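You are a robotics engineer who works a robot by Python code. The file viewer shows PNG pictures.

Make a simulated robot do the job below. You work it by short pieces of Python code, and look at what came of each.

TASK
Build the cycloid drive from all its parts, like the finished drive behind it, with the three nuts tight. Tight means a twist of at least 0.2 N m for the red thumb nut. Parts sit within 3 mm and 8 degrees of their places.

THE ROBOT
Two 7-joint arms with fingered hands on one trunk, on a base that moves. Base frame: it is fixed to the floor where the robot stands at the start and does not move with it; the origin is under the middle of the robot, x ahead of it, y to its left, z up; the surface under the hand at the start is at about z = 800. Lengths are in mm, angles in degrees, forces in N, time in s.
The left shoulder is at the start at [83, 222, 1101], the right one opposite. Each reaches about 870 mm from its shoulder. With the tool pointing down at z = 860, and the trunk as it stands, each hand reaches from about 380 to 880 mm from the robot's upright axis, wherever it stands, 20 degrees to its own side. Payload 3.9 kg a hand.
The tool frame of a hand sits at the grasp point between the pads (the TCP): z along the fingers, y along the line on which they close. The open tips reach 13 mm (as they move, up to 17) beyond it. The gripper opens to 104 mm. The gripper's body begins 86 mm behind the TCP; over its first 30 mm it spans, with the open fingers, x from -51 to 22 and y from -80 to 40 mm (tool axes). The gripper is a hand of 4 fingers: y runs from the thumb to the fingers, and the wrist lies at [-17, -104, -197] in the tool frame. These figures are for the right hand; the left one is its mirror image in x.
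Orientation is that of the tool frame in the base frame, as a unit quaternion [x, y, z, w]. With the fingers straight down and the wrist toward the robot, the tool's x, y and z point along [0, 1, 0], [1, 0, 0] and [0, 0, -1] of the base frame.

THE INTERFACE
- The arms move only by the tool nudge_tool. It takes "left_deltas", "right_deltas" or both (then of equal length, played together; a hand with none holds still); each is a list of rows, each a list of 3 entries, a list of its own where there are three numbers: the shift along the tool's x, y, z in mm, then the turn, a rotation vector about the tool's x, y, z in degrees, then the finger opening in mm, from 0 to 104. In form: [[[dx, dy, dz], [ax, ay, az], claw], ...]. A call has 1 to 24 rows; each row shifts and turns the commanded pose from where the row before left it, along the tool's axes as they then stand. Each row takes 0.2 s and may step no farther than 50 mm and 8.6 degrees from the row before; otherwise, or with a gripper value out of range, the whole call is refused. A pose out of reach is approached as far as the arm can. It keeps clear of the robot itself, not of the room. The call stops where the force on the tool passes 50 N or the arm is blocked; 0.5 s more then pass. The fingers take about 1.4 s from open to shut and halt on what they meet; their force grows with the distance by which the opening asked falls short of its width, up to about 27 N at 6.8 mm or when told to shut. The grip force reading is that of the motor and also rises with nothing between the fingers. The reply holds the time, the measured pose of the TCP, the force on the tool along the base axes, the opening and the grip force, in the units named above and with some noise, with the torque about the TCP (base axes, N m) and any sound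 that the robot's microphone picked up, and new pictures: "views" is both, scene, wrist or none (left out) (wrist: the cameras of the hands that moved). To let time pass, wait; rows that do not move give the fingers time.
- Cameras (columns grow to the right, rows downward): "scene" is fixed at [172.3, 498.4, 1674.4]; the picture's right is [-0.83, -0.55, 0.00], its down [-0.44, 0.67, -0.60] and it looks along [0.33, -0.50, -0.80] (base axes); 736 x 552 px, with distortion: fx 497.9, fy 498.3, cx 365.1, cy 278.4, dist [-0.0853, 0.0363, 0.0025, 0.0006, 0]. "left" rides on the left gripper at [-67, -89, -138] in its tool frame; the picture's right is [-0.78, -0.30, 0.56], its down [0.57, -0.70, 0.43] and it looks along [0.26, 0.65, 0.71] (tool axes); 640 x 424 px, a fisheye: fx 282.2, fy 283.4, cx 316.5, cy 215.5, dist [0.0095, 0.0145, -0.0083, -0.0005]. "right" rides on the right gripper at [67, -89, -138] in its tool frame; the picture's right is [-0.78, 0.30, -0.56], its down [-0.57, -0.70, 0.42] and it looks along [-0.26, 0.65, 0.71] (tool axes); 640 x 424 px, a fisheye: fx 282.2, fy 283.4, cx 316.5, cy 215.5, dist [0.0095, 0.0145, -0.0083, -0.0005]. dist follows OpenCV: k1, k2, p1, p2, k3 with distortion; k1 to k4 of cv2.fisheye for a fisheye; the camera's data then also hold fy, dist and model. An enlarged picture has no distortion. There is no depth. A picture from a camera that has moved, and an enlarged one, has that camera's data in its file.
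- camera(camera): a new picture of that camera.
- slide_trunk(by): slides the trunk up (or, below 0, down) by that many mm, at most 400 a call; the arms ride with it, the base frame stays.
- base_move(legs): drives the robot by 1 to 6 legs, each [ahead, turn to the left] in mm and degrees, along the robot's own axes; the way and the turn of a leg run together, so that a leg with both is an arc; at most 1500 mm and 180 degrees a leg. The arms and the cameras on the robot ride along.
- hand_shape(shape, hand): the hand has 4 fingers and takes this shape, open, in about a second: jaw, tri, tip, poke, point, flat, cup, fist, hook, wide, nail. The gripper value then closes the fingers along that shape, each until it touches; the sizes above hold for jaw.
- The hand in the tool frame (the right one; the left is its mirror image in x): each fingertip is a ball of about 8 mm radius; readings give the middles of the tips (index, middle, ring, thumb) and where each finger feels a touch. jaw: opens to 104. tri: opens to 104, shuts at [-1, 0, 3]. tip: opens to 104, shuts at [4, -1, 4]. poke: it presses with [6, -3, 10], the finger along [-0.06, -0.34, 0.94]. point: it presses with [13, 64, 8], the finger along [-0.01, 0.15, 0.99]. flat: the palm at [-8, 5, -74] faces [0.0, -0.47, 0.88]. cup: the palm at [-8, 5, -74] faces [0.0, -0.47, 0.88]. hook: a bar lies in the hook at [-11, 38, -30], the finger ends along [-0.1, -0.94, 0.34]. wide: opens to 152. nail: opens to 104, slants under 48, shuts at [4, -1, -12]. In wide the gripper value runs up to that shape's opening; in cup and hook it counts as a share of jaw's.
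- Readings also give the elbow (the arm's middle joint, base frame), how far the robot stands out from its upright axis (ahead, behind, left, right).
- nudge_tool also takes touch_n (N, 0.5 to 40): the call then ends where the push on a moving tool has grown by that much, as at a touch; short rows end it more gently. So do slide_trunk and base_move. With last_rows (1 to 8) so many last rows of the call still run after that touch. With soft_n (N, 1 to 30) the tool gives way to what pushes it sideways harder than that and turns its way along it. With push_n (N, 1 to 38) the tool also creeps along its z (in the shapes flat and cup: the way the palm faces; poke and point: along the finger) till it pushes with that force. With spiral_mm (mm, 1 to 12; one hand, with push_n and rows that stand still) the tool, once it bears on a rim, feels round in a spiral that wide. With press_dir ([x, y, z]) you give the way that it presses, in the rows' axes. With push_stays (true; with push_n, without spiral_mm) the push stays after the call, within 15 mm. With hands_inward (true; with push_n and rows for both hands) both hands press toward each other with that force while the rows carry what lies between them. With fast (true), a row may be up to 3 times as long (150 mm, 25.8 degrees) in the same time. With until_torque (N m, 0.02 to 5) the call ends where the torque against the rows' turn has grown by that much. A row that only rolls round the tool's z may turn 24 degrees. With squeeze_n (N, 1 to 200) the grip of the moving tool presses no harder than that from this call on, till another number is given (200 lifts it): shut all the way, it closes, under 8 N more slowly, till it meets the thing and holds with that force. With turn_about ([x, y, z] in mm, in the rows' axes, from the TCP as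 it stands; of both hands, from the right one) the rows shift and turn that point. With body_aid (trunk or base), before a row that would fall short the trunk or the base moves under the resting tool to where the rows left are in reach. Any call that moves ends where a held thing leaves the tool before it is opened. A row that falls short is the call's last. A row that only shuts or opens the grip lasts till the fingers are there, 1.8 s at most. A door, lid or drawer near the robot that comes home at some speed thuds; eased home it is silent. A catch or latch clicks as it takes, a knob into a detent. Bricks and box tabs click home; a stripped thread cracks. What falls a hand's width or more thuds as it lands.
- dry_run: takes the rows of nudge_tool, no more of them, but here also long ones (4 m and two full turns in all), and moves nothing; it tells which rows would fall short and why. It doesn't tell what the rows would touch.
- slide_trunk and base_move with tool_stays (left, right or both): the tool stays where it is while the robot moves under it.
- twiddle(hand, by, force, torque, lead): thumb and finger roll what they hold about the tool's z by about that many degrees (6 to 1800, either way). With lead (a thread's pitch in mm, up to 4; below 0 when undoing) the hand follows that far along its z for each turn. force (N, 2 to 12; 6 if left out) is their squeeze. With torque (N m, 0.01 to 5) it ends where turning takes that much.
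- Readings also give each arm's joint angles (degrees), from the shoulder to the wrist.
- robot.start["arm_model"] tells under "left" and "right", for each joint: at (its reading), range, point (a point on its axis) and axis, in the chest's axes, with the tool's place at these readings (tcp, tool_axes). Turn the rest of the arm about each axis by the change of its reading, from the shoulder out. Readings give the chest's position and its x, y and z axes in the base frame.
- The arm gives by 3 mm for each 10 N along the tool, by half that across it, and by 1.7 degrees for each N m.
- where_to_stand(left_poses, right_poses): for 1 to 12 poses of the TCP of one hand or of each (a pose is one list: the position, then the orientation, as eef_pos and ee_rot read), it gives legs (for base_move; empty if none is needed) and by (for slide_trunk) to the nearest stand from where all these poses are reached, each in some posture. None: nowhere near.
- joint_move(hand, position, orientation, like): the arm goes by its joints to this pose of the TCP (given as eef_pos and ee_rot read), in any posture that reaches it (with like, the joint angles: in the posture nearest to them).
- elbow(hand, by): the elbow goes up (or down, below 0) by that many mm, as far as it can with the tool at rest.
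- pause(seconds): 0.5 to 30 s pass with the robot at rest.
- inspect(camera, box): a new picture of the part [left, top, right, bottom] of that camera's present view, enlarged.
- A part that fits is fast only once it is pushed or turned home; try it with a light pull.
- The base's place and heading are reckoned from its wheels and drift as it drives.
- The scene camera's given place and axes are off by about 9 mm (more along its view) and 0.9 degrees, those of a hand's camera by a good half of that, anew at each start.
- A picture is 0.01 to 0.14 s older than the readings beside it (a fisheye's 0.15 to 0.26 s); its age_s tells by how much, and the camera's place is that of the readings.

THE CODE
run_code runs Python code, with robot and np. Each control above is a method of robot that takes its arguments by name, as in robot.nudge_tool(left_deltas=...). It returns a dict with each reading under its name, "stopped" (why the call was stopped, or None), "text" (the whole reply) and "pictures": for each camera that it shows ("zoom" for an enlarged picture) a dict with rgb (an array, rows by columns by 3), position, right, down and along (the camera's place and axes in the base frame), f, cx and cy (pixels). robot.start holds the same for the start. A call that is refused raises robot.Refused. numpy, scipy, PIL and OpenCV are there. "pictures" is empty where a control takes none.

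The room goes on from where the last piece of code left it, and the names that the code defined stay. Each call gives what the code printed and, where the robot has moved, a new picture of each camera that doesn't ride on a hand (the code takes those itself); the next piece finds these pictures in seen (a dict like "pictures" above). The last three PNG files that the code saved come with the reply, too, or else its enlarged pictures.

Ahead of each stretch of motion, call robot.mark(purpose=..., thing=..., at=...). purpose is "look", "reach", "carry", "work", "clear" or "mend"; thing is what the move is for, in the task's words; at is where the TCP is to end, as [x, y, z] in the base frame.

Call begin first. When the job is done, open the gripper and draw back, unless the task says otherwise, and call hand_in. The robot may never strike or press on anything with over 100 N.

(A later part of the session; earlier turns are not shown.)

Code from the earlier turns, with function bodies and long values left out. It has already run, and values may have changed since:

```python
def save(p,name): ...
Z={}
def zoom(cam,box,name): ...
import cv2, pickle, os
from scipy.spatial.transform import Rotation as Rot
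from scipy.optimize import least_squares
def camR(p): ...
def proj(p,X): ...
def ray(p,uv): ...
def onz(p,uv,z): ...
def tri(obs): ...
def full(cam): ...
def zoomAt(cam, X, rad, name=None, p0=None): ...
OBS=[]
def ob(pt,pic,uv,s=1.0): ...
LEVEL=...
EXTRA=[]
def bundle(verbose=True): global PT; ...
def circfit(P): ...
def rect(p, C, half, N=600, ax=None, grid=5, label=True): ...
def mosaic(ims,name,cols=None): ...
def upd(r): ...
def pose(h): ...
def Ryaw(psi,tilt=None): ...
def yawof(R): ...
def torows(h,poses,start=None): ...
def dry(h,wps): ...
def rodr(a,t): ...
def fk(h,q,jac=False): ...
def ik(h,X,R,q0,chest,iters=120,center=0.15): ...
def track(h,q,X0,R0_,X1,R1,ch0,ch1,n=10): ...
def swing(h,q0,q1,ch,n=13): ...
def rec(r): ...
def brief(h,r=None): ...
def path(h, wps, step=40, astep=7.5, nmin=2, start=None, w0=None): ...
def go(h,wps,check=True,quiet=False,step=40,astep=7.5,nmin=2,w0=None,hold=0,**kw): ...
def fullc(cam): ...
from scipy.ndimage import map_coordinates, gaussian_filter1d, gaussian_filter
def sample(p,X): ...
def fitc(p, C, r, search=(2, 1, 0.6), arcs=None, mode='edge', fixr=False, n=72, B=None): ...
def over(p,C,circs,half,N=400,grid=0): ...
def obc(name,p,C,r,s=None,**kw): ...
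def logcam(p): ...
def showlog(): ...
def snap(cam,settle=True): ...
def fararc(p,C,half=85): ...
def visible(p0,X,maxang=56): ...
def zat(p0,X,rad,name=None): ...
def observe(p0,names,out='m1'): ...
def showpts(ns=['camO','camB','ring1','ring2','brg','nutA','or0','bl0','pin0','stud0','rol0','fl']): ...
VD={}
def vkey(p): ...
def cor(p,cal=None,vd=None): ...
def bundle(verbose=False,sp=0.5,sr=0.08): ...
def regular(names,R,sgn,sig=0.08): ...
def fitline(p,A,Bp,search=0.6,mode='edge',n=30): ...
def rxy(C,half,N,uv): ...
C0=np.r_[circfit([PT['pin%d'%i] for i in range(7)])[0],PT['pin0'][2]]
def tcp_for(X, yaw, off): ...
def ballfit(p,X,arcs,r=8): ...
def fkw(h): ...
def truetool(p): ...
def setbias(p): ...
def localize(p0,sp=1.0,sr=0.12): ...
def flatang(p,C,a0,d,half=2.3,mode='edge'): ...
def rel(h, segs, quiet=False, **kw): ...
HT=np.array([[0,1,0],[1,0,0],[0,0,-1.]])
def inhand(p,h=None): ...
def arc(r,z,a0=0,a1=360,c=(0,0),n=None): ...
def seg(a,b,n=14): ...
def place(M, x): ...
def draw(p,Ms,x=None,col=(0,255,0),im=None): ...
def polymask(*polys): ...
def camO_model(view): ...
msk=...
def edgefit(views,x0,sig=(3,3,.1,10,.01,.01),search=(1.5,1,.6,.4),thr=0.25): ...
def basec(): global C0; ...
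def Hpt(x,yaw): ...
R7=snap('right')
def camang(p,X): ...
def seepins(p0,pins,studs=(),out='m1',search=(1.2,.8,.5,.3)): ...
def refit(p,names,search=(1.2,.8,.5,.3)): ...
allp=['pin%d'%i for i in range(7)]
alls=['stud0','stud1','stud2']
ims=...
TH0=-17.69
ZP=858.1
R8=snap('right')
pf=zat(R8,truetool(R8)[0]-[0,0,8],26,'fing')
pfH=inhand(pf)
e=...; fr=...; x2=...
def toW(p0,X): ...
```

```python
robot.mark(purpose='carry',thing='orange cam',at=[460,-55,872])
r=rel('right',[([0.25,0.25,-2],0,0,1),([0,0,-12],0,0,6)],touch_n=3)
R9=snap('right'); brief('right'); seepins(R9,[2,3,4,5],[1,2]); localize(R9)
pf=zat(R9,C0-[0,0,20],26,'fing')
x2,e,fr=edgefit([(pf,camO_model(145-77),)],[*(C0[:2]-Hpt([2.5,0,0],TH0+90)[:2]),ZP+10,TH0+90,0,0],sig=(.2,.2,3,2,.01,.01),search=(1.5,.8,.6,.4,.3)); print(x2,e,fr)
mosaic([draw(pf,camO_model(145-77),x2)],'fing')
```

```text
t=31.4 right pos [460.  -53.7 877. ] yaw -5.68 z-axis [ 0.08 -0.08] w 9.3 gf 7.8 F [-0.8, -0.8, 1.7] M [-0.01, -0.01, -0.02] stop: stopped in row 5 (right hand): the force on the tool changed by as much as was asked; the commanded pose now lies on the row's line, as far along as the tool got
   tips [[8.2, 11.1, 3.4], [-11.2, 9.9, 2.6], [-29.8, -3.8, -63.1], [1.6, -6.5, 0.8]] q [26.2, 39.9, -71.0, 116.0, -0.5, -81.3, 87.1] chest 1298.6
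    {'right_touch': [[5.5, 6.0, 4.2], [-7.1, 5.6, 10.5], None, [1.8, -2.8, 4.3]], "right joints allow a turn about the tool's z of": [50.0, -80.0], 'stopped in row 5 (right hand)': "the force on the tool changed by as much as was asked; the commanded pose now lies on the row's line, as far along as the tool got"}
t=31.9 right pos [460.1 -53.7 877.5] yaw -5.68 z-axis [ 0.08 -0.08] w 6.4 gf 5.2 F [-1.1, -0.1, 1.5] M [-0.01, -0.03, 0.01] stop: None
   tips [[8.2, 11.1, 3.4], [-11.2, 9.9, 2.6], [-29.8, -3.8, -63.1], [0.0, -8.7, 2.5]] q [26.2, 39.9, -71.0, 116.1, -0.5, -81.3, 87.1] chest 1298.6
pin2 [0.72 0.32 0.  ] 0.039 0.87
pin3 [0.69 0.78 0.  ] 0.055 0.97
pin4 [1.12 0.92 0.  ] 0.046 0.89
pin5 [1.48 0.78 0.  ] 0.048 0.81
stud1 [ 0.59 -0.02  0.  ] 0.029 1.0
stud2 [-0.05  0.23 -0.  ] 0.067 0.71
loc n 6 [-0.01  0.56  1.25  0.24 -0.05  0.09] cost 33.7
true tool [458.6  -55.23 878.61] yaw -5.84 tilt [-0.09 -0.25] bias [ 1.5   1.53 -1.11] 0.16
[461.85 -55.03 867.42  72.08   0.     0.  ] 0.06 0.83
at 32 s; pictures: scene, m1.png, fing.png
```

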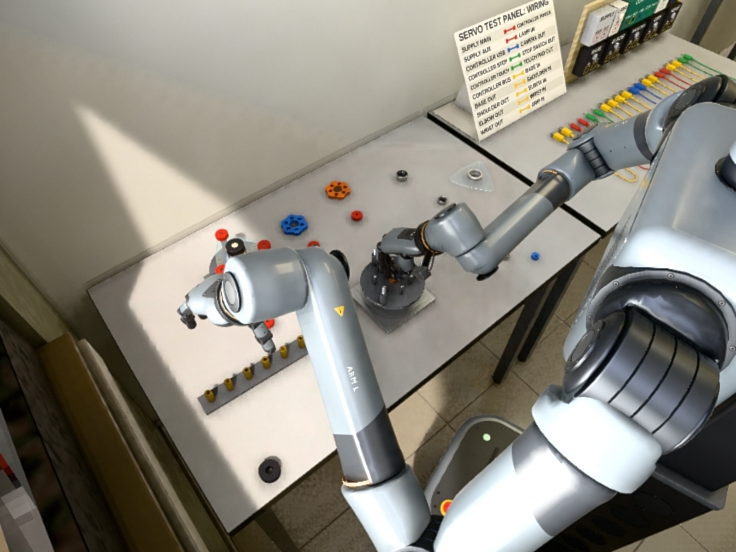

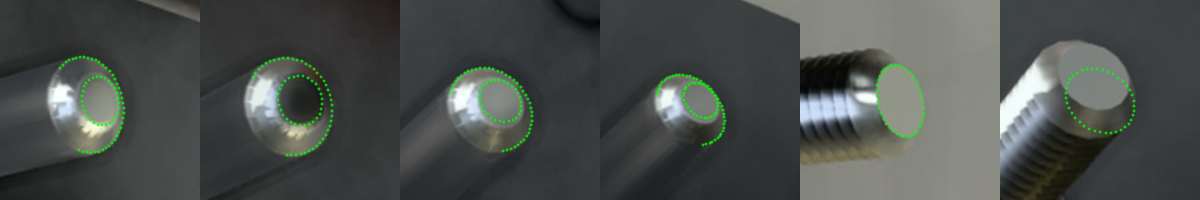

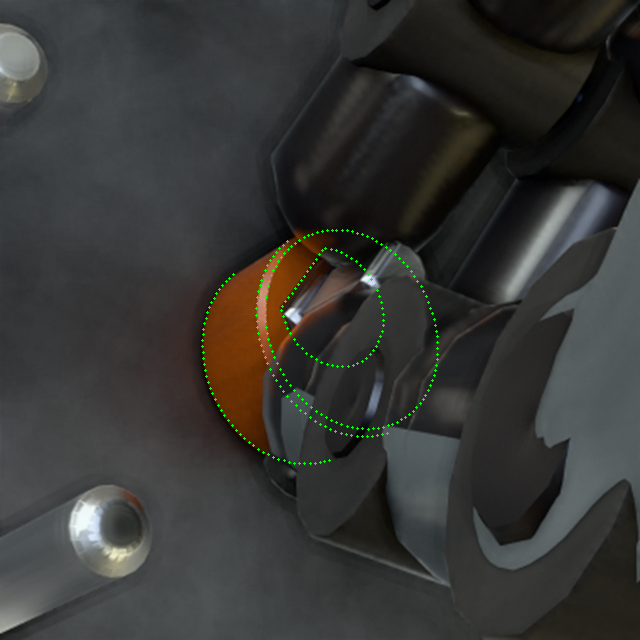

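```python
robot.mark(purpose='clear',thing='orange cam',at=[460,-55,935])
r=rel('right',[([0,0,0],0,16,1),([0,0,6],0,16,2)],quiet=True)
yw=46.6
tgt=np.r_[PT['ring2'][:2]-Hpt([1.5,-0.7,0],yw)[:2],826]
robot.mark(purpose='reach',thing='cam bearing ring',at=tgt.tolist())
P_,R_=pose('right')
r=go('right',[(P_+[0,0,35],-5,18),([475,-130,945],8,30),([505,-340,885],42,38),(tgt+[0,1,0],yw,38)],w0=16)
Ra=snap('right'); setbias(Ra)
pf=zat(Ra,PT['ring2'],28,'fing'); c,rr,e=fitc(pf,PT['ring2'],10.5,mode='dark',search=(2.5,1.5,1,.6)); print(c,rr,e)
S1=fullc('scene'); pb=zat(S1,C0-[0,0,18],22,'a')
x2,e,fr=edgefit([(pb,camO_model(118-72),)],[*(C0[:2]-Hpt([2.5,0,0],TH0+90)[:2]),ZP+10,TH0+90,0,0],sig=(1,1,.05,4,.01,.01),search=(1,.8,.6,.4,.3)); print(x2,e,fr)
mosaic([draw(pb,camO_model(118-72),x2)],'a')
```

```text
t=36.4 right pos [ 504.8 -377.1  826.3] yaw 46.57 z-axis [-0.02  0.26] w 37.4 gf 0.1 F [-0.3, 0.0, 0.1] M [-0.03, 0.0, 0.01] stop: None
   tips [[9.1, 26.8, 3.7], [-9.8, 27.1, 4.1], [-29.8, -5.7, -53.5], [0.7, -27.4, 2.3]] q [32.1, 79.3, -65.7, 93.3, 114.3, -25.4, -50.9] chest 1296.0
    {"right joints allow a turn about the tool's z of": [0.0, -150.0]}
true tool [ 503.4  -377.49  829.1 ] yaw 46.39 tilt [-0.21  0.14] bias [ 1.8   0.19 -2.8 ] 0.03
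[ 507.04 -376.01  809.89] 10.689767764482372 0.08913702748062337
[461.53 -54.94 868.1   72.34  -0.    -0.  ] 0.018 0.96
at 37 s; pictures: scene, fing.png, a.png
```

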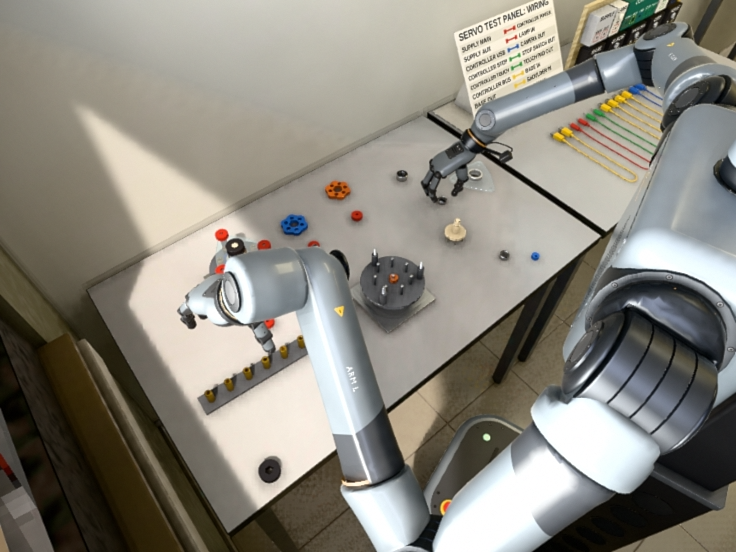

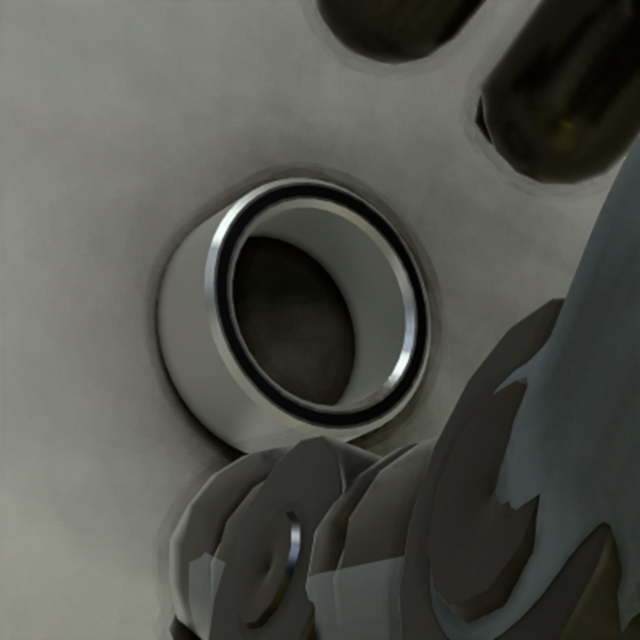

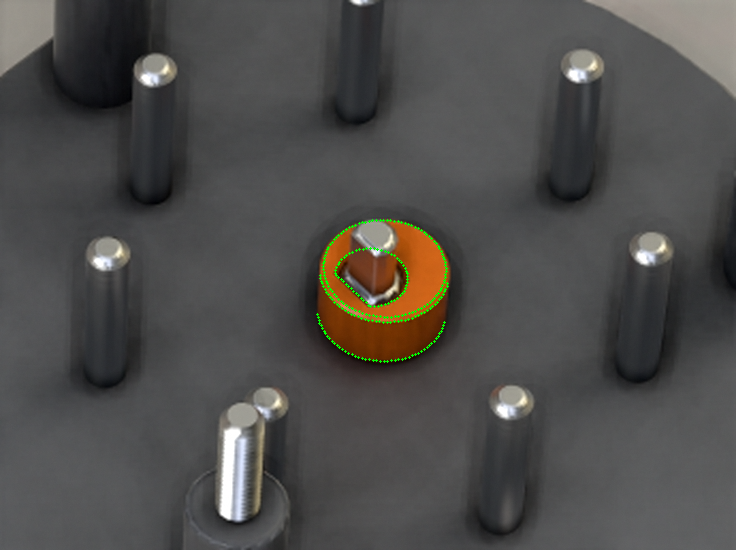

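```python
CO=x2[:3].copy()
def circ3d(p,X0,rt,**kw):
    c,rr,e=fitc(p,X0,rt,**kw); o=cor(p)['position']; return o+(c-o)*rt/rr,rr,e
def toH(p0,X):
    x,R=truetool(p0); return R.inv().apply(np.array(X)-x)@HT
cH,rr,e=circ3d(inhand(pf),toH(Ra,c),10.5,mode='dark',search=(1,.6)); print(cH,rr,e)
def w2(h,dH): return pose(h)[1].apply(np.array(dH,float)@HT)   # hand-level vector -> base axes
d=w2('right',[cH[0]-1.5,cH[1]+0.7,0]); d[2]=cH[2]+3.3+3; print(d)
robot.mark(purpose='reach',thing='cam bearing ring',at=[506,-377,812])
r=rel('right',[(d,0,36,3),([0,0,-7],0,36,7)],touch_n=2.0)
```

```text
[  1.78  -0.46 -16.19] 10.704175412512122 0.09284351049685682
[ 0.02  0.37 -9.89]
t=39.2 right pos [ 506.2 -377.3  813.8] yaw 46.46 z-axis [-0.28  0.23] w 35.7 gf 0.0 F [-0.1, -1.0, 1.3] M [0.05, 0.01, -0.01] stop: stopped in row 9 (right hand): the force on the tool changed by as much as was asked; the commanded pose now lies on the row's line, as far along as the tool got
   tips [[9.0, 25.9, 3.9], [-10.3, 26.3, 4.1], [-29.8, -5.7, -53.5], [0.7, -27.4, 2.3]] q [31.2, 77.0, -65.1, 90.6, 114.3, -25.4, -52.5] chest 1295.9
    {'right_touch': [[13.4, 26.9, 12.8], None, None, None], "right joints allow a turn about the tool's z of": [0.0, -150.0], 'stopped in row 9 (right hand)': "the force on the tool changed by as much as was asked; the commanded pose now lies on the row's line, as far along as the tool got"}
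at 39 s; pictures: scene
```

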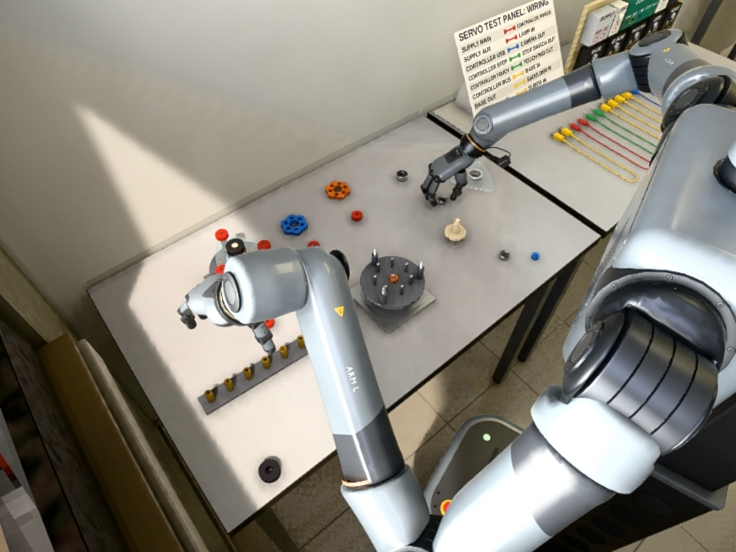

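```python
robot.mark(purpose='reach',thing='cam bearing ring',at=[506,-377,812])
r=rel('right',[([0,0,0],0,36,2),([0,0,0],0,0,1)],push_n=4,squeeze_n=5)
Rb=snap('right',False)
pf=zat(Rb,truetool(Rb)[0]-[0,0,5],26,'fing'); pfH=inhand(pf)
cH,rr,e=circ3d(pfH,[1.8,-.5,-2.5],10.5,mode='dark',search=(1.5,1,.6),arcs=[(60,170)]); print(cH,rr,e)
mosaic([rect(pfH,[2,0,-2.5],16,600,grid=1)],'m1')
```

```text
t=40.3 right pos [ 507.  -375.9  813.1] yaw 46.42 z-axis [-0.02  0.26] w 21.5 gf 0.1 F [0.9, 0.6, 4.8] M [0.1, -0.03, -0.02] stop: None
   tips [[8.0, 18.0, 4.9], [-11.5, 17.3, 3.4], [-29.8, -5.7, -53.5], [0.0, -21.6, 3.1]] q [31.1, 76.8, -64.9, 90.5, 114.5, -25.4, -52.7] chest 1295.9
    {'left_mean force': [0.28, 0.01, 0.17], 'right_mean force': [0.39, 0.31, 3.25], 'right_touch': [[12.5, 19.1, 12.9], None, None, None], "right joints allow a turn about the tool's z of": [0.0, -150.0]}
[ 0.44  0.4  -2.77] 10.479712887453331 0.0151253729580158
at 40 s; pictures: scene, fing.png, m1.png
```

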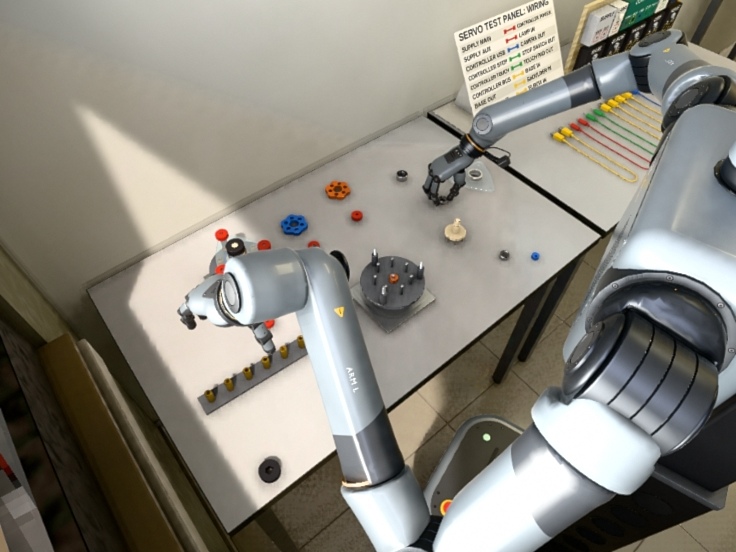

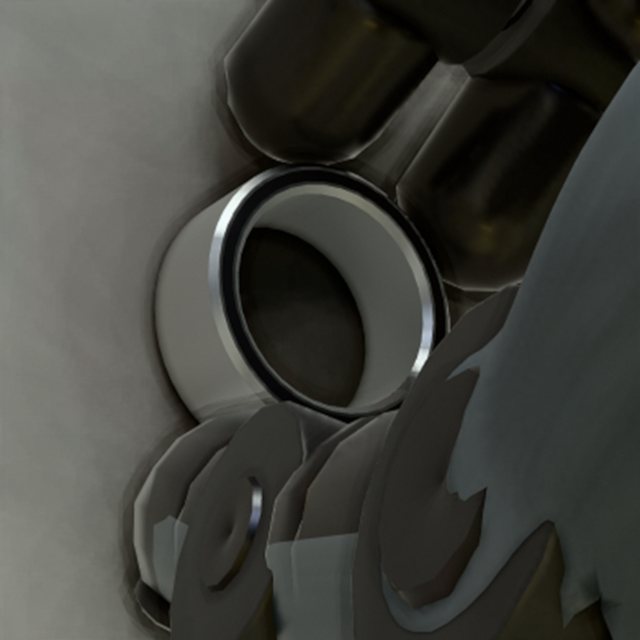

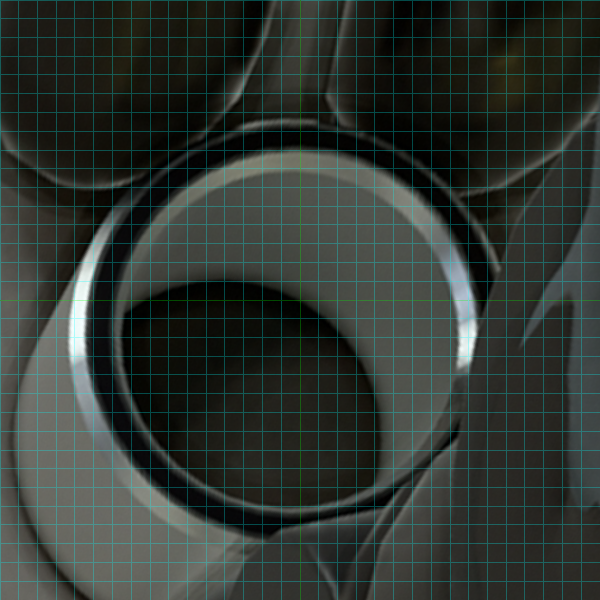

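```python
r=rec(robot.pause(seconds=0.5)); brief('right',r)
Rb=snap('right',False)
pf=zat(Rb,truetool(Rb)[0]-[0,0,5],26,'fing'); pfH=inhand(pf)
cH,rr,e=circ3d(pfH,[1.8,-.5,-2.5],10.5,mode='dark',search=(1.5,1,.6),arcs=[(60,170)]); print(cH,rr,e)
```

```text
t=41.0 right pos [ 507.7 -376.7  812.7] yaw 46.31 z-axis [-0.21  0.09] w 16.6 gf 5.4 F [-0.3, 0.2, 4.1] M [0.05, 0.04, 0.0] stop: None
   tips [[7.6, 14.1, 4.3], [-11.0, 14.2, 4.3], [-30.1, -7.3, -57.1], [0.1, -18.9, 2.9]] q [31.2, 76.9, -65.1, 90.5, 114.3, -25.4, -52.5] chest 1295.9
    {'left_mean force': [-0.2, -0.34, -0.1], 'right_mean force': [0.65, 0.73, 4.64], 'right_touch': [[9.1, 11.9, 7.7], [-7.4, 8.4, 4.8], None, [0.6, -15.4, 5.8]]}
[-22.88  12.19  32.59] 13.990818146088909 0.06338307757526002
at 41 s; pictures: scene, fing.png
```

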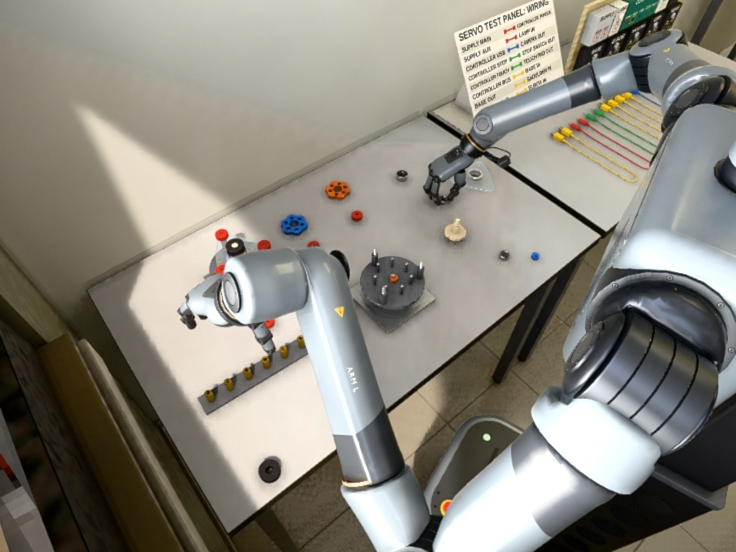

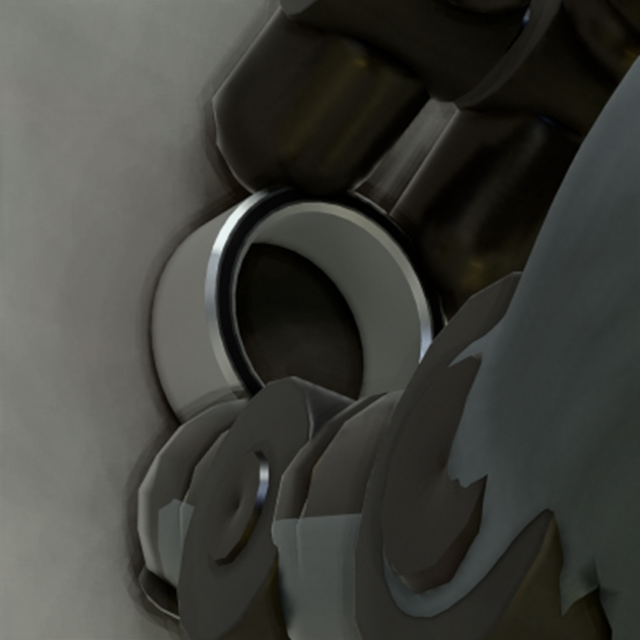

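```python
def ring_model(view): return [arc(11,0),arc(10,0),arc(9.2,-0.9,view+110,view+250),arc(11.95,-9.1,view-80,view+80),arc(11.95,-0.95,view-80,view+80)]
def hmask(pH,x_lo,x_hi,z):
    # keep only pixels whose ray meets the plane z (hand frame) away from the fingertips and the thumb
    def f(uv):
        X=onz(pH,uv,z); return (X[:,0]>x_lo+0.25*np.clip(-X[:,1],0,50)+0.0)&((X[:,0]<x_hi))
    return f
mk=polymask([(150,430),(250,395),(290,368),(350,395),(395,388),(430,330),(640,200),(640,640),(100,640)],[(240,190),(290,182),(320,200),(360,190),(400,215),(440,310),(640,200),(640,0),(200,0)])
xr,e,fr=edgefit([(pfH,ring_model(145),mk)],[-0.8,0.3,-2.7,0,0,0],sig=(2,2,.3,.01,.01,.01),search=(1,.6,.4,.3)); print(xr,e,fr)
x2,e,fr=edgefit([(pfH,ring_model(145),mk)],xr,sig=(2,2,2,.01,3,3),search=(.4,.3)); print(x2,e,fr)
mosaic([draw(pfH,ring_model(145),xr)],'m1')
tgt=CO-Hpt(xr[:3],yw); tgt[2]=885
robot.mark(purpose='carry',thing='cam bearing ring',at=tgt.tolist())
P_,R_=pose('right'); b=np.array([0.5,0.8,0])
r=go('right',[(P_+[0,0,25],yw,0),([497,-310,910],yw,0),([470,-120,940],yw,0),([tgt[0]+b[0],tgt[1]+b[1]-2,925],yw,0),([*(tgt+b)[:2],896],yw,0)],step=45)
Rc=snap('right'); save(Rc,'r.png'); setbias(Rc)
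pf=zat(Rc,truetool(Rc)[0]-[0,0,5],26,'fing'); pfH=inhand(pf)
```

```text
[-1.25 -0.38 -2.7   0.    0.    0.  ] 0.074 0.79
[-1.43 -0.32 -2.48  0.    0.74 -0.2 ] 0.06 0.82
t=43.9 right pos [460.6 -52.5 894.2] yaw 46.93 z-axis [ 0.17 -0.19] w 13.7 gf 4.8 F [-0.5, -0.4, 0.3] M [-0.02, -0.03, -0.03] stop: None
   tips [[7.6, 14.1, 4.3], [-11.0, 14.2, 4.3], [-29.7, -5.2, -62.9], [-0.6, -19.6, 2.4]] q [34.0, 56.7, -71.0, 121.7, 27.7, -45.4, 36.8] chest 1296.0
    {'right_touch': [[5.1, 9.0, 4.7], [-8.8, 8.4, 3.8], None, [-1.1, -13.1, 5.5]], "right joints allow a turn about the tool's z of": [100.0, -210.0]}
true tool [456.68 -53.83 893.93] yaw 46.84 tilt [ 0.22 -0.15] bias [4.02 1.03 0.57] 0.09
at 44 s; pictures: scene, m1.png, r.png, fing.png
```

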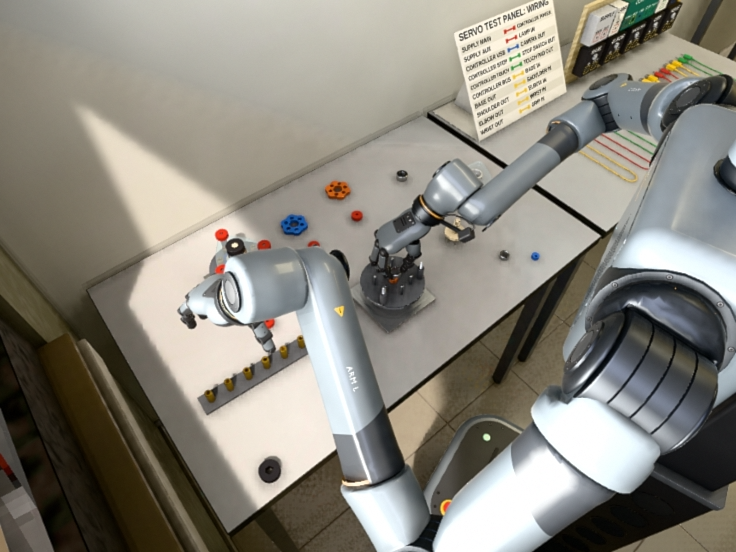

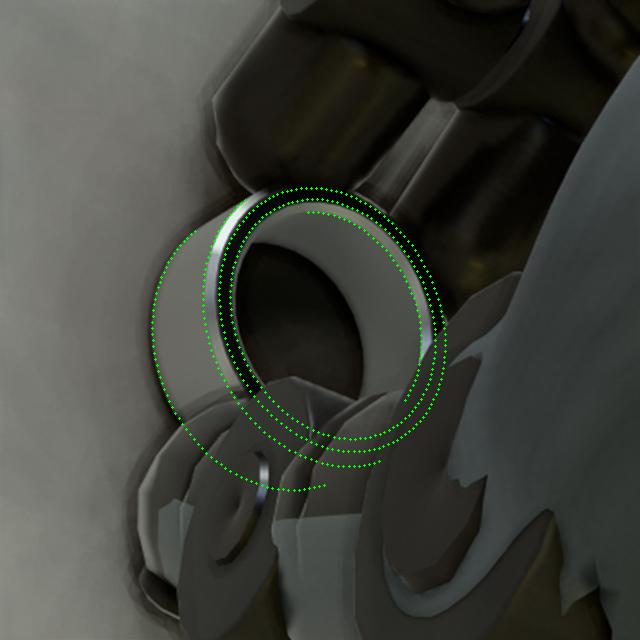

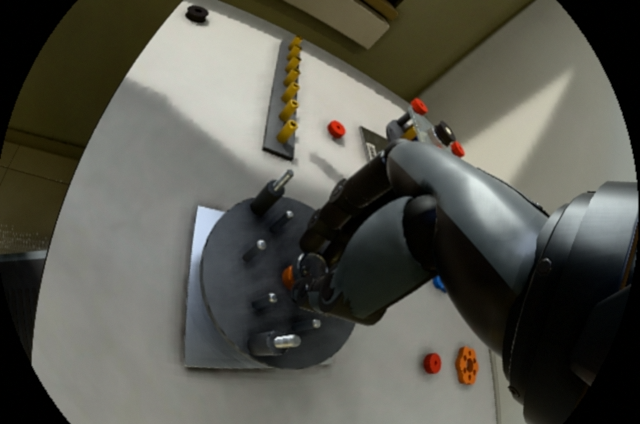

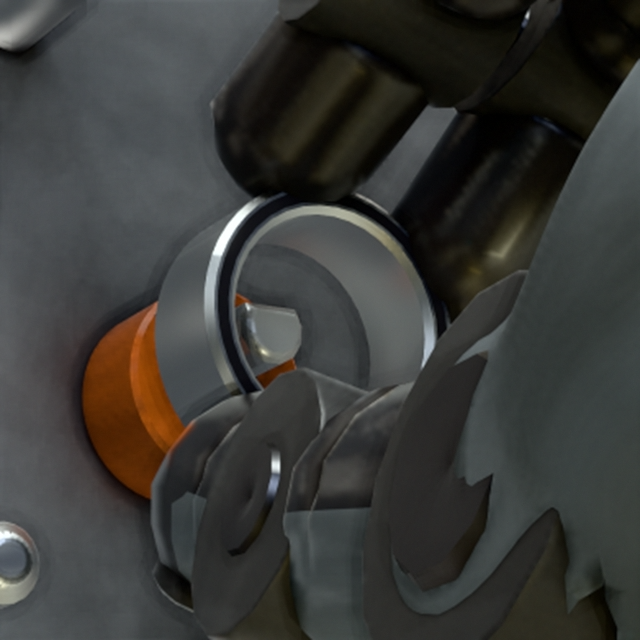

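```python
def setpose(p0,x):   # choose this view's correction so that the true tool lies at x (given rotation)
    k=vkey(p0); VD[k]=np.zeros(6); x0,_=truetool(p0); VD[k][:3]=camR(p0)@(np.array(x)-x0)
def pinmodel(n,p):
    a=camang(p,PT[n]); return [arc(1.5,0,n=30),arc(2.97,-1.5,a+60,a+300,n=40)] if n[0]=='p' else [arc(1.95,0,n=40)]
def gradim(p,s=1.2):
    im=p['rgb'].astype(np.float32); g=sum(gaussian_filter(im[...,c],s,order=o)**2 for c in range(3) for o in[(0,1),(1,0)]); return g**0.25
def coarse(items,rad=4,step=.2):   # items: (picture, world points); best level shift of the points
    t=np.arange(-rad,rad+.01,step); D=np.array([[a,b,0] for a in t for b in t]); sc=np.zeros(len(D))
    for p,X in items:
        g=gradim(p); uv=proj(cor(p),(X[None]+D[:,None]).reshape(-1,3)); sc+=map_coordinates(g,[uv[:,1],uv[:,0]],order=1).reshape(len(D),-1).sum(1)
    return D[sc.argmax()]
def locate(p0,pins,studs=(),out='m1',b0=(0.5,0.8,-0.5)):
    h=p0['cam']; k=vkey(p0); setpose(p0,pose(h)[0]-np.array(b0)); OBS[:]=[o for o in OBS if not(vkey(o[1])==k and o[0][:3] in('pin','stu'))]
    ns=[n for n in ['pin%d'%i for i in pins]+['stud%d'%i for i in studs] if visible(p0,PT[n])]
    ps={n:zat(p0,PT[n],13) for n in ns}
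    d=coarse([(ps[n],np.vstack(pinmodel(n,ps[n]))+PT[n]) for n in ns]); VD[k][:3]-=camR(p0)@d; prior=VD[k].copy()
    for it,srch in enumerate([(1,.7,.4,.3),(.5,.3)]):
        obs=[]; ims=[]
        for n in ns:
            p=ps[n]; M=pinmodel(n,p); x,e,fr=edgefit([(p,M)],[*PT[n],0,0,0],sig=(2,2,.01,.01,.01,.01),search=srch)
            u=proj(cor(p),x[:3])[0]; ims.append(cv2.getRectSubPix(draw(p,M,x),(160,160),(float(u[0]),float(u[1]))))
            if fr>0.7: obs.append((n,p,u,max(.6,0.08*p['f']/np.linalg.norm(PT[n]-p['position']))))
        res=lambda v:np.concatenate([(proj(cor(o[1],None,{k:v}),PT[o[0]])[0]-o[2])/o[3] for o in obs]+[(v[:3]-prior[:3])/1.5,v[3:]/0.12])
        s=least_squares(res,VD[k],loss='cauchy',f_scale=2); VD[k]=s.x
    OBS.extend(obs); print('located by',[o[0] for o in obs],'coarse',d,'cost %.1f'%s.cost,VD[k]); setbias(p0)
    if out: mosaic(ims,out)
locate(Rc,[1,2,3,4],[1,2])
x2,e,fr=edgefit([(pfH,ring_model(145),mk)],xr,sig=(2,2,2,.01,3,3),search=(.8,.6,.4,.3)); print(x2,e,fr)
x3,e,fr=edgefit([(pfH,ring_model(145),mk)],xr,sig=(2,2,.3,.01,.01,.01),search=(.8,.6,.4,.3)); print(x3,e,fr)
W=toW(Rc,x3[:3])[0]; print('ring - cam',W-CO)
S1=fullc('scene'); pb=zat(S1,W,22)
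mosaic([draw(pb,ring_model(118),[*W,0,0,0]),draw(pfH,ring_model(145),x3)],'a')
```

```text
located by ['pin1', 'pin2', 'pin3', 'pin4', 'stud1', 'stud2'] coarse [2.  0.6 0. ] cost 1.9 [ 2.03 -0.18 -0.24 -0.01  0.06  0.04]
true tool [457.99 -54.3  895.24] yaw 46.90 tilt [ 0.18 -0.16] bias [ 2.71  1.5  -0.74] 0.03
[-1.29 -0.7  -3.01  0.   -1.14 -2.12] 0.058 0.9
[-1.49 -0.55 -2.62 -0.   -0.   -0.  ] 0.072 0.7
ring - cam [-4.15 -0.84 24.52]
at 44 s; pictures: m1.png, a.png
```

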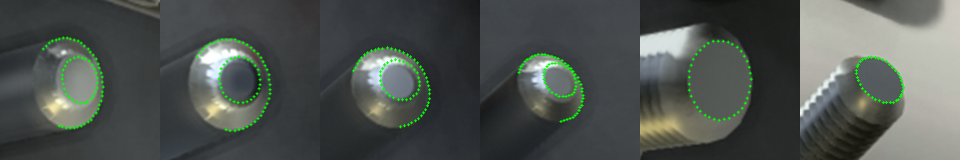

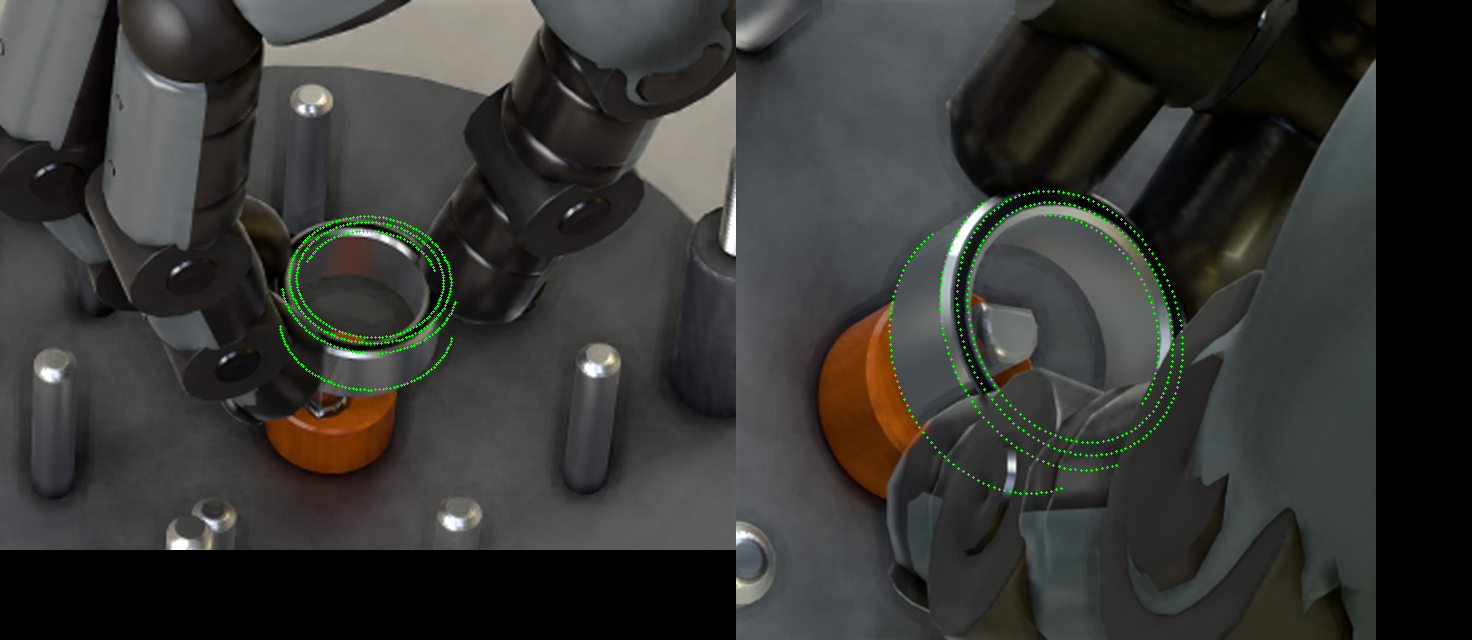

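```python
mks=polymask([(200,180),(290,230),(280,290),(330,360),(320,420),(200,420)],[(440,230),(520,150),(560,330),(450,320)])
vh=camang(pf,W); vs=camang(pb,W)
xs,e,fr=edgefit([(pb,ring_model(vs),mks)],[*(W+[1.2,1,0]),0,0,0],sig=(3,3,.01,.01,.01,.01),search=(1,.6,.4)); print(xs,e,fr)
X,res=tri([(cor(pb),proj(cor(pb),xs[:3])[0]),(cor(pf),proj(cor(pf),W)[0])]); print(X,res)
x4,e,fr=edgefit([(pb,ring_model(vs),mks),(pf,ring_model(vh),mk)],[*X,0,0,0],sig=(3,3,3,.01,4,4),search=(.6,.4,.3)); print(x4,e,fr,'in hand',toH(Rc,x4[:3]),'minus cam',x4[:3]-CO)
mosaic([draw(pb,ring_model(vs),x4),draw(pf,ring_model(vh),x4)],'a')
```

```text
[458.6  -53.88 892.62   0.     0.     0.  ] 0.073 0.7
[459.3  -55.46 890.27] [0.09 0.09]
[458.99 -55.34 890.55   0.     0.52  -2.9 ] 0.051 0.91 in hand [-0.08 -1.42 -4.69] minus cam [-2.54 -0.4  22.45]
at 44 s; pictures: a.png
```

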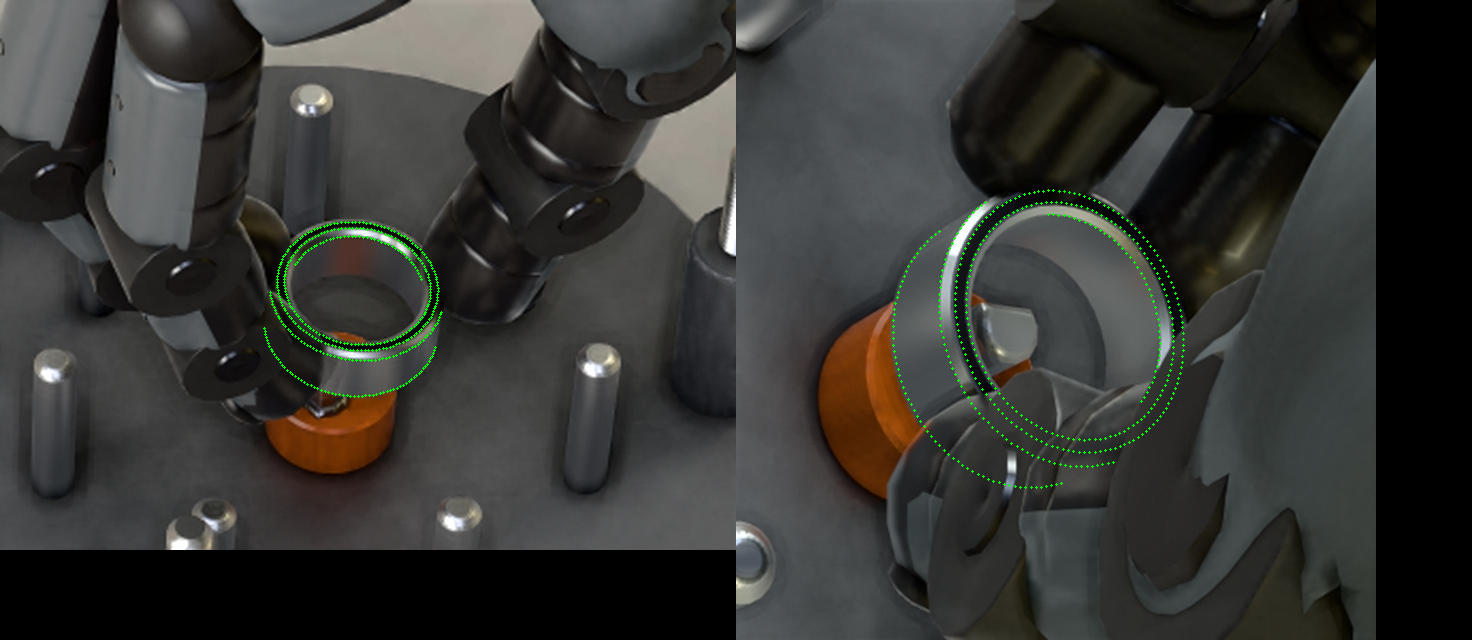

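```python
robot.mark(purpose='carry',thing='cam bearing ring',at=[463,-52,872])
r=rel('right',[([2.05,0.3,-4],0,0,1),([0,0,-7],0,0,2),([0,0,-12],0,0,5)],touch_n=2.5)
S1=fullc('scene'); pb=zat(S1,CO,22,'a')
Rc=snap('right',False); pf=zat(Rc,CO,26,'fing')
```

```text
t=46.4 right pos [460.  -53.3 871.2] yaw 47.04 z-axis [ 0.21 -0.08] w 15.4 gf 5.2 F [-0.6, -0.5, 0.4] M [-0.01, -0.01, 0.0] stop: None
   tips [[7.6, 14.1, 4.3], [-11.0, 14.2, 4.3], [-29.7, -5.2, -62.9], [-0.2, -18.7, 3.1]] q [32.5, 54.6, -71.8, 118.1, 25.7, -43.2, 36.2] chest 1295.8
    {'right_touch': [[6.2, 8.7, 4.8], [-8.2, 7.8, 3.5], None, [-1.2, -12.8, 4.3]], "right joints allow a turn about the tool's z of": [120.0, -210.0]}
at 46 s; pictures: scene, a.png, fing.png
```

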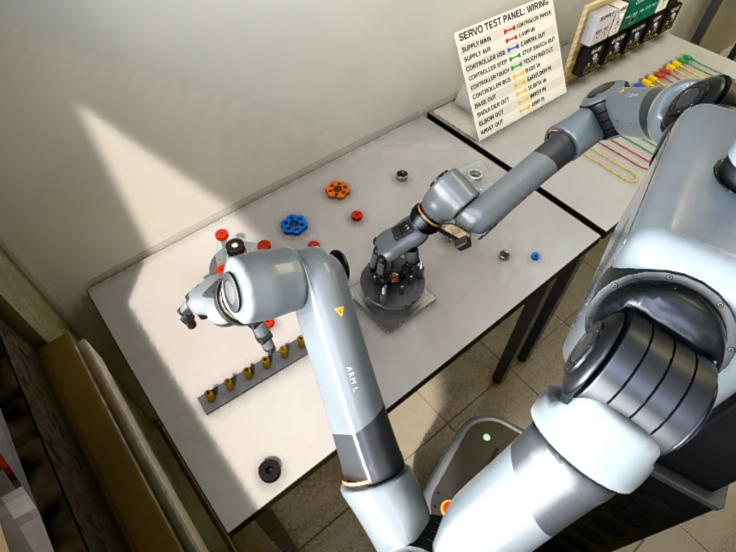

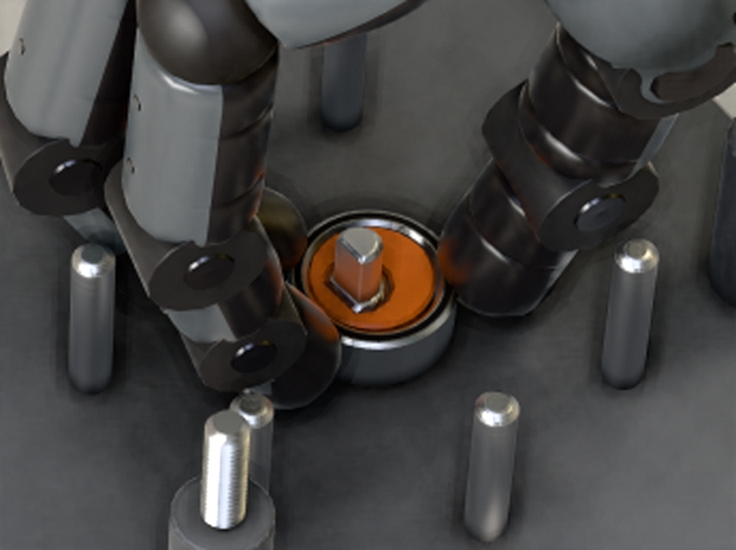

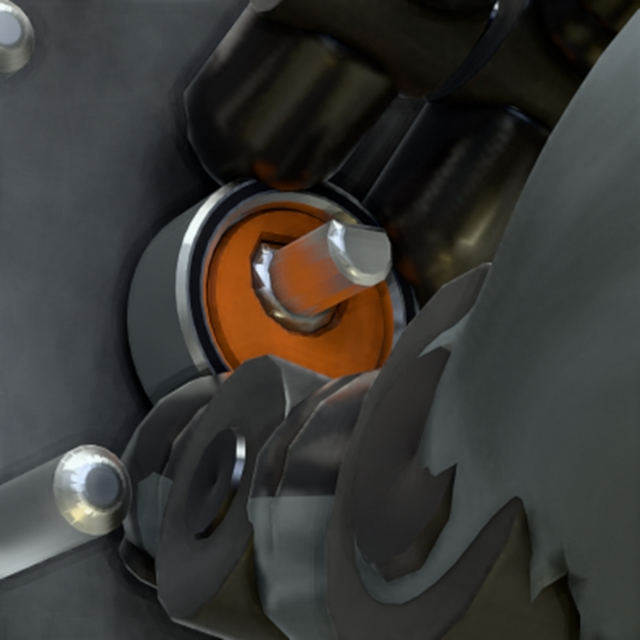

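```python
locate(Rc,[1,2,3,4],[1,2],out=None)
BEL={'right':truetool(Rc),'left':pose('left')}
def integ(start,rows):
    p,R=start
    for d,a,w in rows: p=p+R.apply(d); R=R*Rot.from_rotvec(np.radians(a))
    return p,R
def send(h,rows,**kw):
    P0=pose(h)[0]; b0=BEL[h]; r=rec(robot.nudge_tool(**{h+'_deltas':rows},**kw)); b1=integ(b0,rows)
    if r['stopped'] or 'push_n' in kw:
        # cut short: take the place on the way that lies nearest to what the readings tell
        est=b0[0]+pose(h)[0]-P0
        if r['stopped'] and 'push_n' not in kw:
            c=[]; s=b0
            for row in rows:
                for u in np.linspace(0,1,11): c.append(integ(s,[[np.array(row[0])*u,np.array(row[1])*u,0]]))
                s=c[-1]
            b1=min(c,key=lambda k:np.linalg.norm(k[0]-est)+np.degrees((k[1].inv()*pose(h)[1]).magnitude()))
        else: b1=(np.r_[b1[0][:2],est[2]] if 'spiral_mm' not in kw else est,b1[1])
    BEL[h]=b1; return r
def rel(h,segs,quiet=False,**kw):
    p,R=BEL[h]; poses=[]
    for d,dy,w,n in segs:
        for i in range(n):
            p=p+np.array(d,float)/n; R=Rot.from_rotvec([0,0,np.radians(dy/n)])*R; poses.append((p,R,w))
    r=send(h,torows(h,poses,BEL[h]),**kw)
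    if not quiet: brief(h,r); print('   belief',BEL[h][0],'%.2f'%yawof(BEL[h][1]))
    return r
def go(h,wps,check=True,quiet=False,step=40,astep=7.5,nmin=2,w0=None,hold=0,**kw):
    rows=path(h,wps,step,astep,nmin,start=BEL[h],w0=w0); rows+=[[[0,0,0],[0,0,0],rows[-1][2]]]*hold
    if check:
        cut=rows if len(rows)<=24 else torows(h,[(w[0],Ryaw(w[1]) if np.isscalar(w[1]) else w[1],w[2]) for w in wps],BEL[h])
        d=robot.dry_run(**{h+'_deltas':cut})
        if 'fall short' in d['text']: print('DRY:',d['text']); return None
    for i in range(0,len(rows),24):
        r=send(h,rows[i:i+24],**kw)
        if r['stopped']: break
    if not quiet: brief(h,r); print('   belief',BEL[h][0],'%.2f'%yawof(BEL[h][1]))
    return r
robot.mark(purpose='clear',thing='cam bearing ring',at=[460,-53,935])
r=rel('right',[([0,0,0],0,21,1),([0,0,8],0,21,2)],quiet=True)
r=go('right',[(BEL['right'][0]+[0,0,30],46,22),([500,-90,960],35,50)],w0=21)
S1=fullc('scene'); pb=zat(S1,CO,22,'a')
def cyc(c,e=2.5,n=360):
    t=np.linspace(0,2*np.pi,n,endpoint=False); z=38*np.exp(1j*t)-e*np.exp(7j*t); dz=38j*np.exp(1j*t)-7j*e*np.exp(7j*t)
    z=z-(7+c)*(-1j*dz/np.abs(dz)); return np.c_[z.real,z.imag,0*t]   # valley at angle 0
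co=np.mean([PT['or%d'%i] for i in range(6)],0); cb=np.mean([PT['bl%d'%i] for i in range(6)],0)
def hexang(P,c): return np.degrees(np.angle(np.sum(np.exp(6j*np.angle((np.array(P)[:,:2]-c[:2])@[1,1j])))))/6
aO=hexang([PT['or%d'%i] for i in range(6)],co); aB=hexang([PT['bl%d'%i] for i in range(6)],cb); print(co,aO,cb,aB)
pd=zat(S1,co,42)
im=rect(pd,co,38,900,grid=0).copy()
for c_,col in [(0.3,(0,255,0)),(0.8,(0,0,255))]:
    for x in place(cyc(c_,n=180),np.r_[0,0,0,aO,0,0]): cv2.circle(im,(int(449.5-x[1]*900/76),int(449.5-x[0]*900/76)),1,col,-1)
mosaic([im],'m1')
```

```text
located by ['pin1', 'pin2', 'pin3', 'pin4', 'stud1', 'stud2'] coarse [-2.6 -1.   0. ] cost 6.1 [ 1.52  0.05 -1.31 -0.03  0.01  0.08]
true tool [460.   -54.27 874.24] yaw 46.99 tilt [ 0.24 -0.12] bias [ 0.    0.97 -3.04] 0.05
t=49.2 right pos [500.3 -88.3 956. ] yaw 34.87 z-axis [-0.25  0.26] w 45.1 gf 0.0 F [-0.7, 0.0, -0.2] M [0.03, -0.01, 0.03] stop: None
   tips [[9.5, 31.6, 4.5], [-11.6, 31.7, 3.9], [-30.1, -6.4, -53.9], [-0.8, -33.1, 3.5]] q [37.5, 62.5, -63.8, 125.5, 34.4, -52.2, 44.6] chest 1295.2
    {"right joints allow a turn about the tool's z of": [80.0, -210.0]}
   belief [500. -90. 960.] 35.00
[ 750.69 -262.27  809.59] -5.339493580034681 [ 768.91 -103.63  809.6 ] 24.87732255788867
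at 49 s; pictures: scene, a.png, m1.png
```

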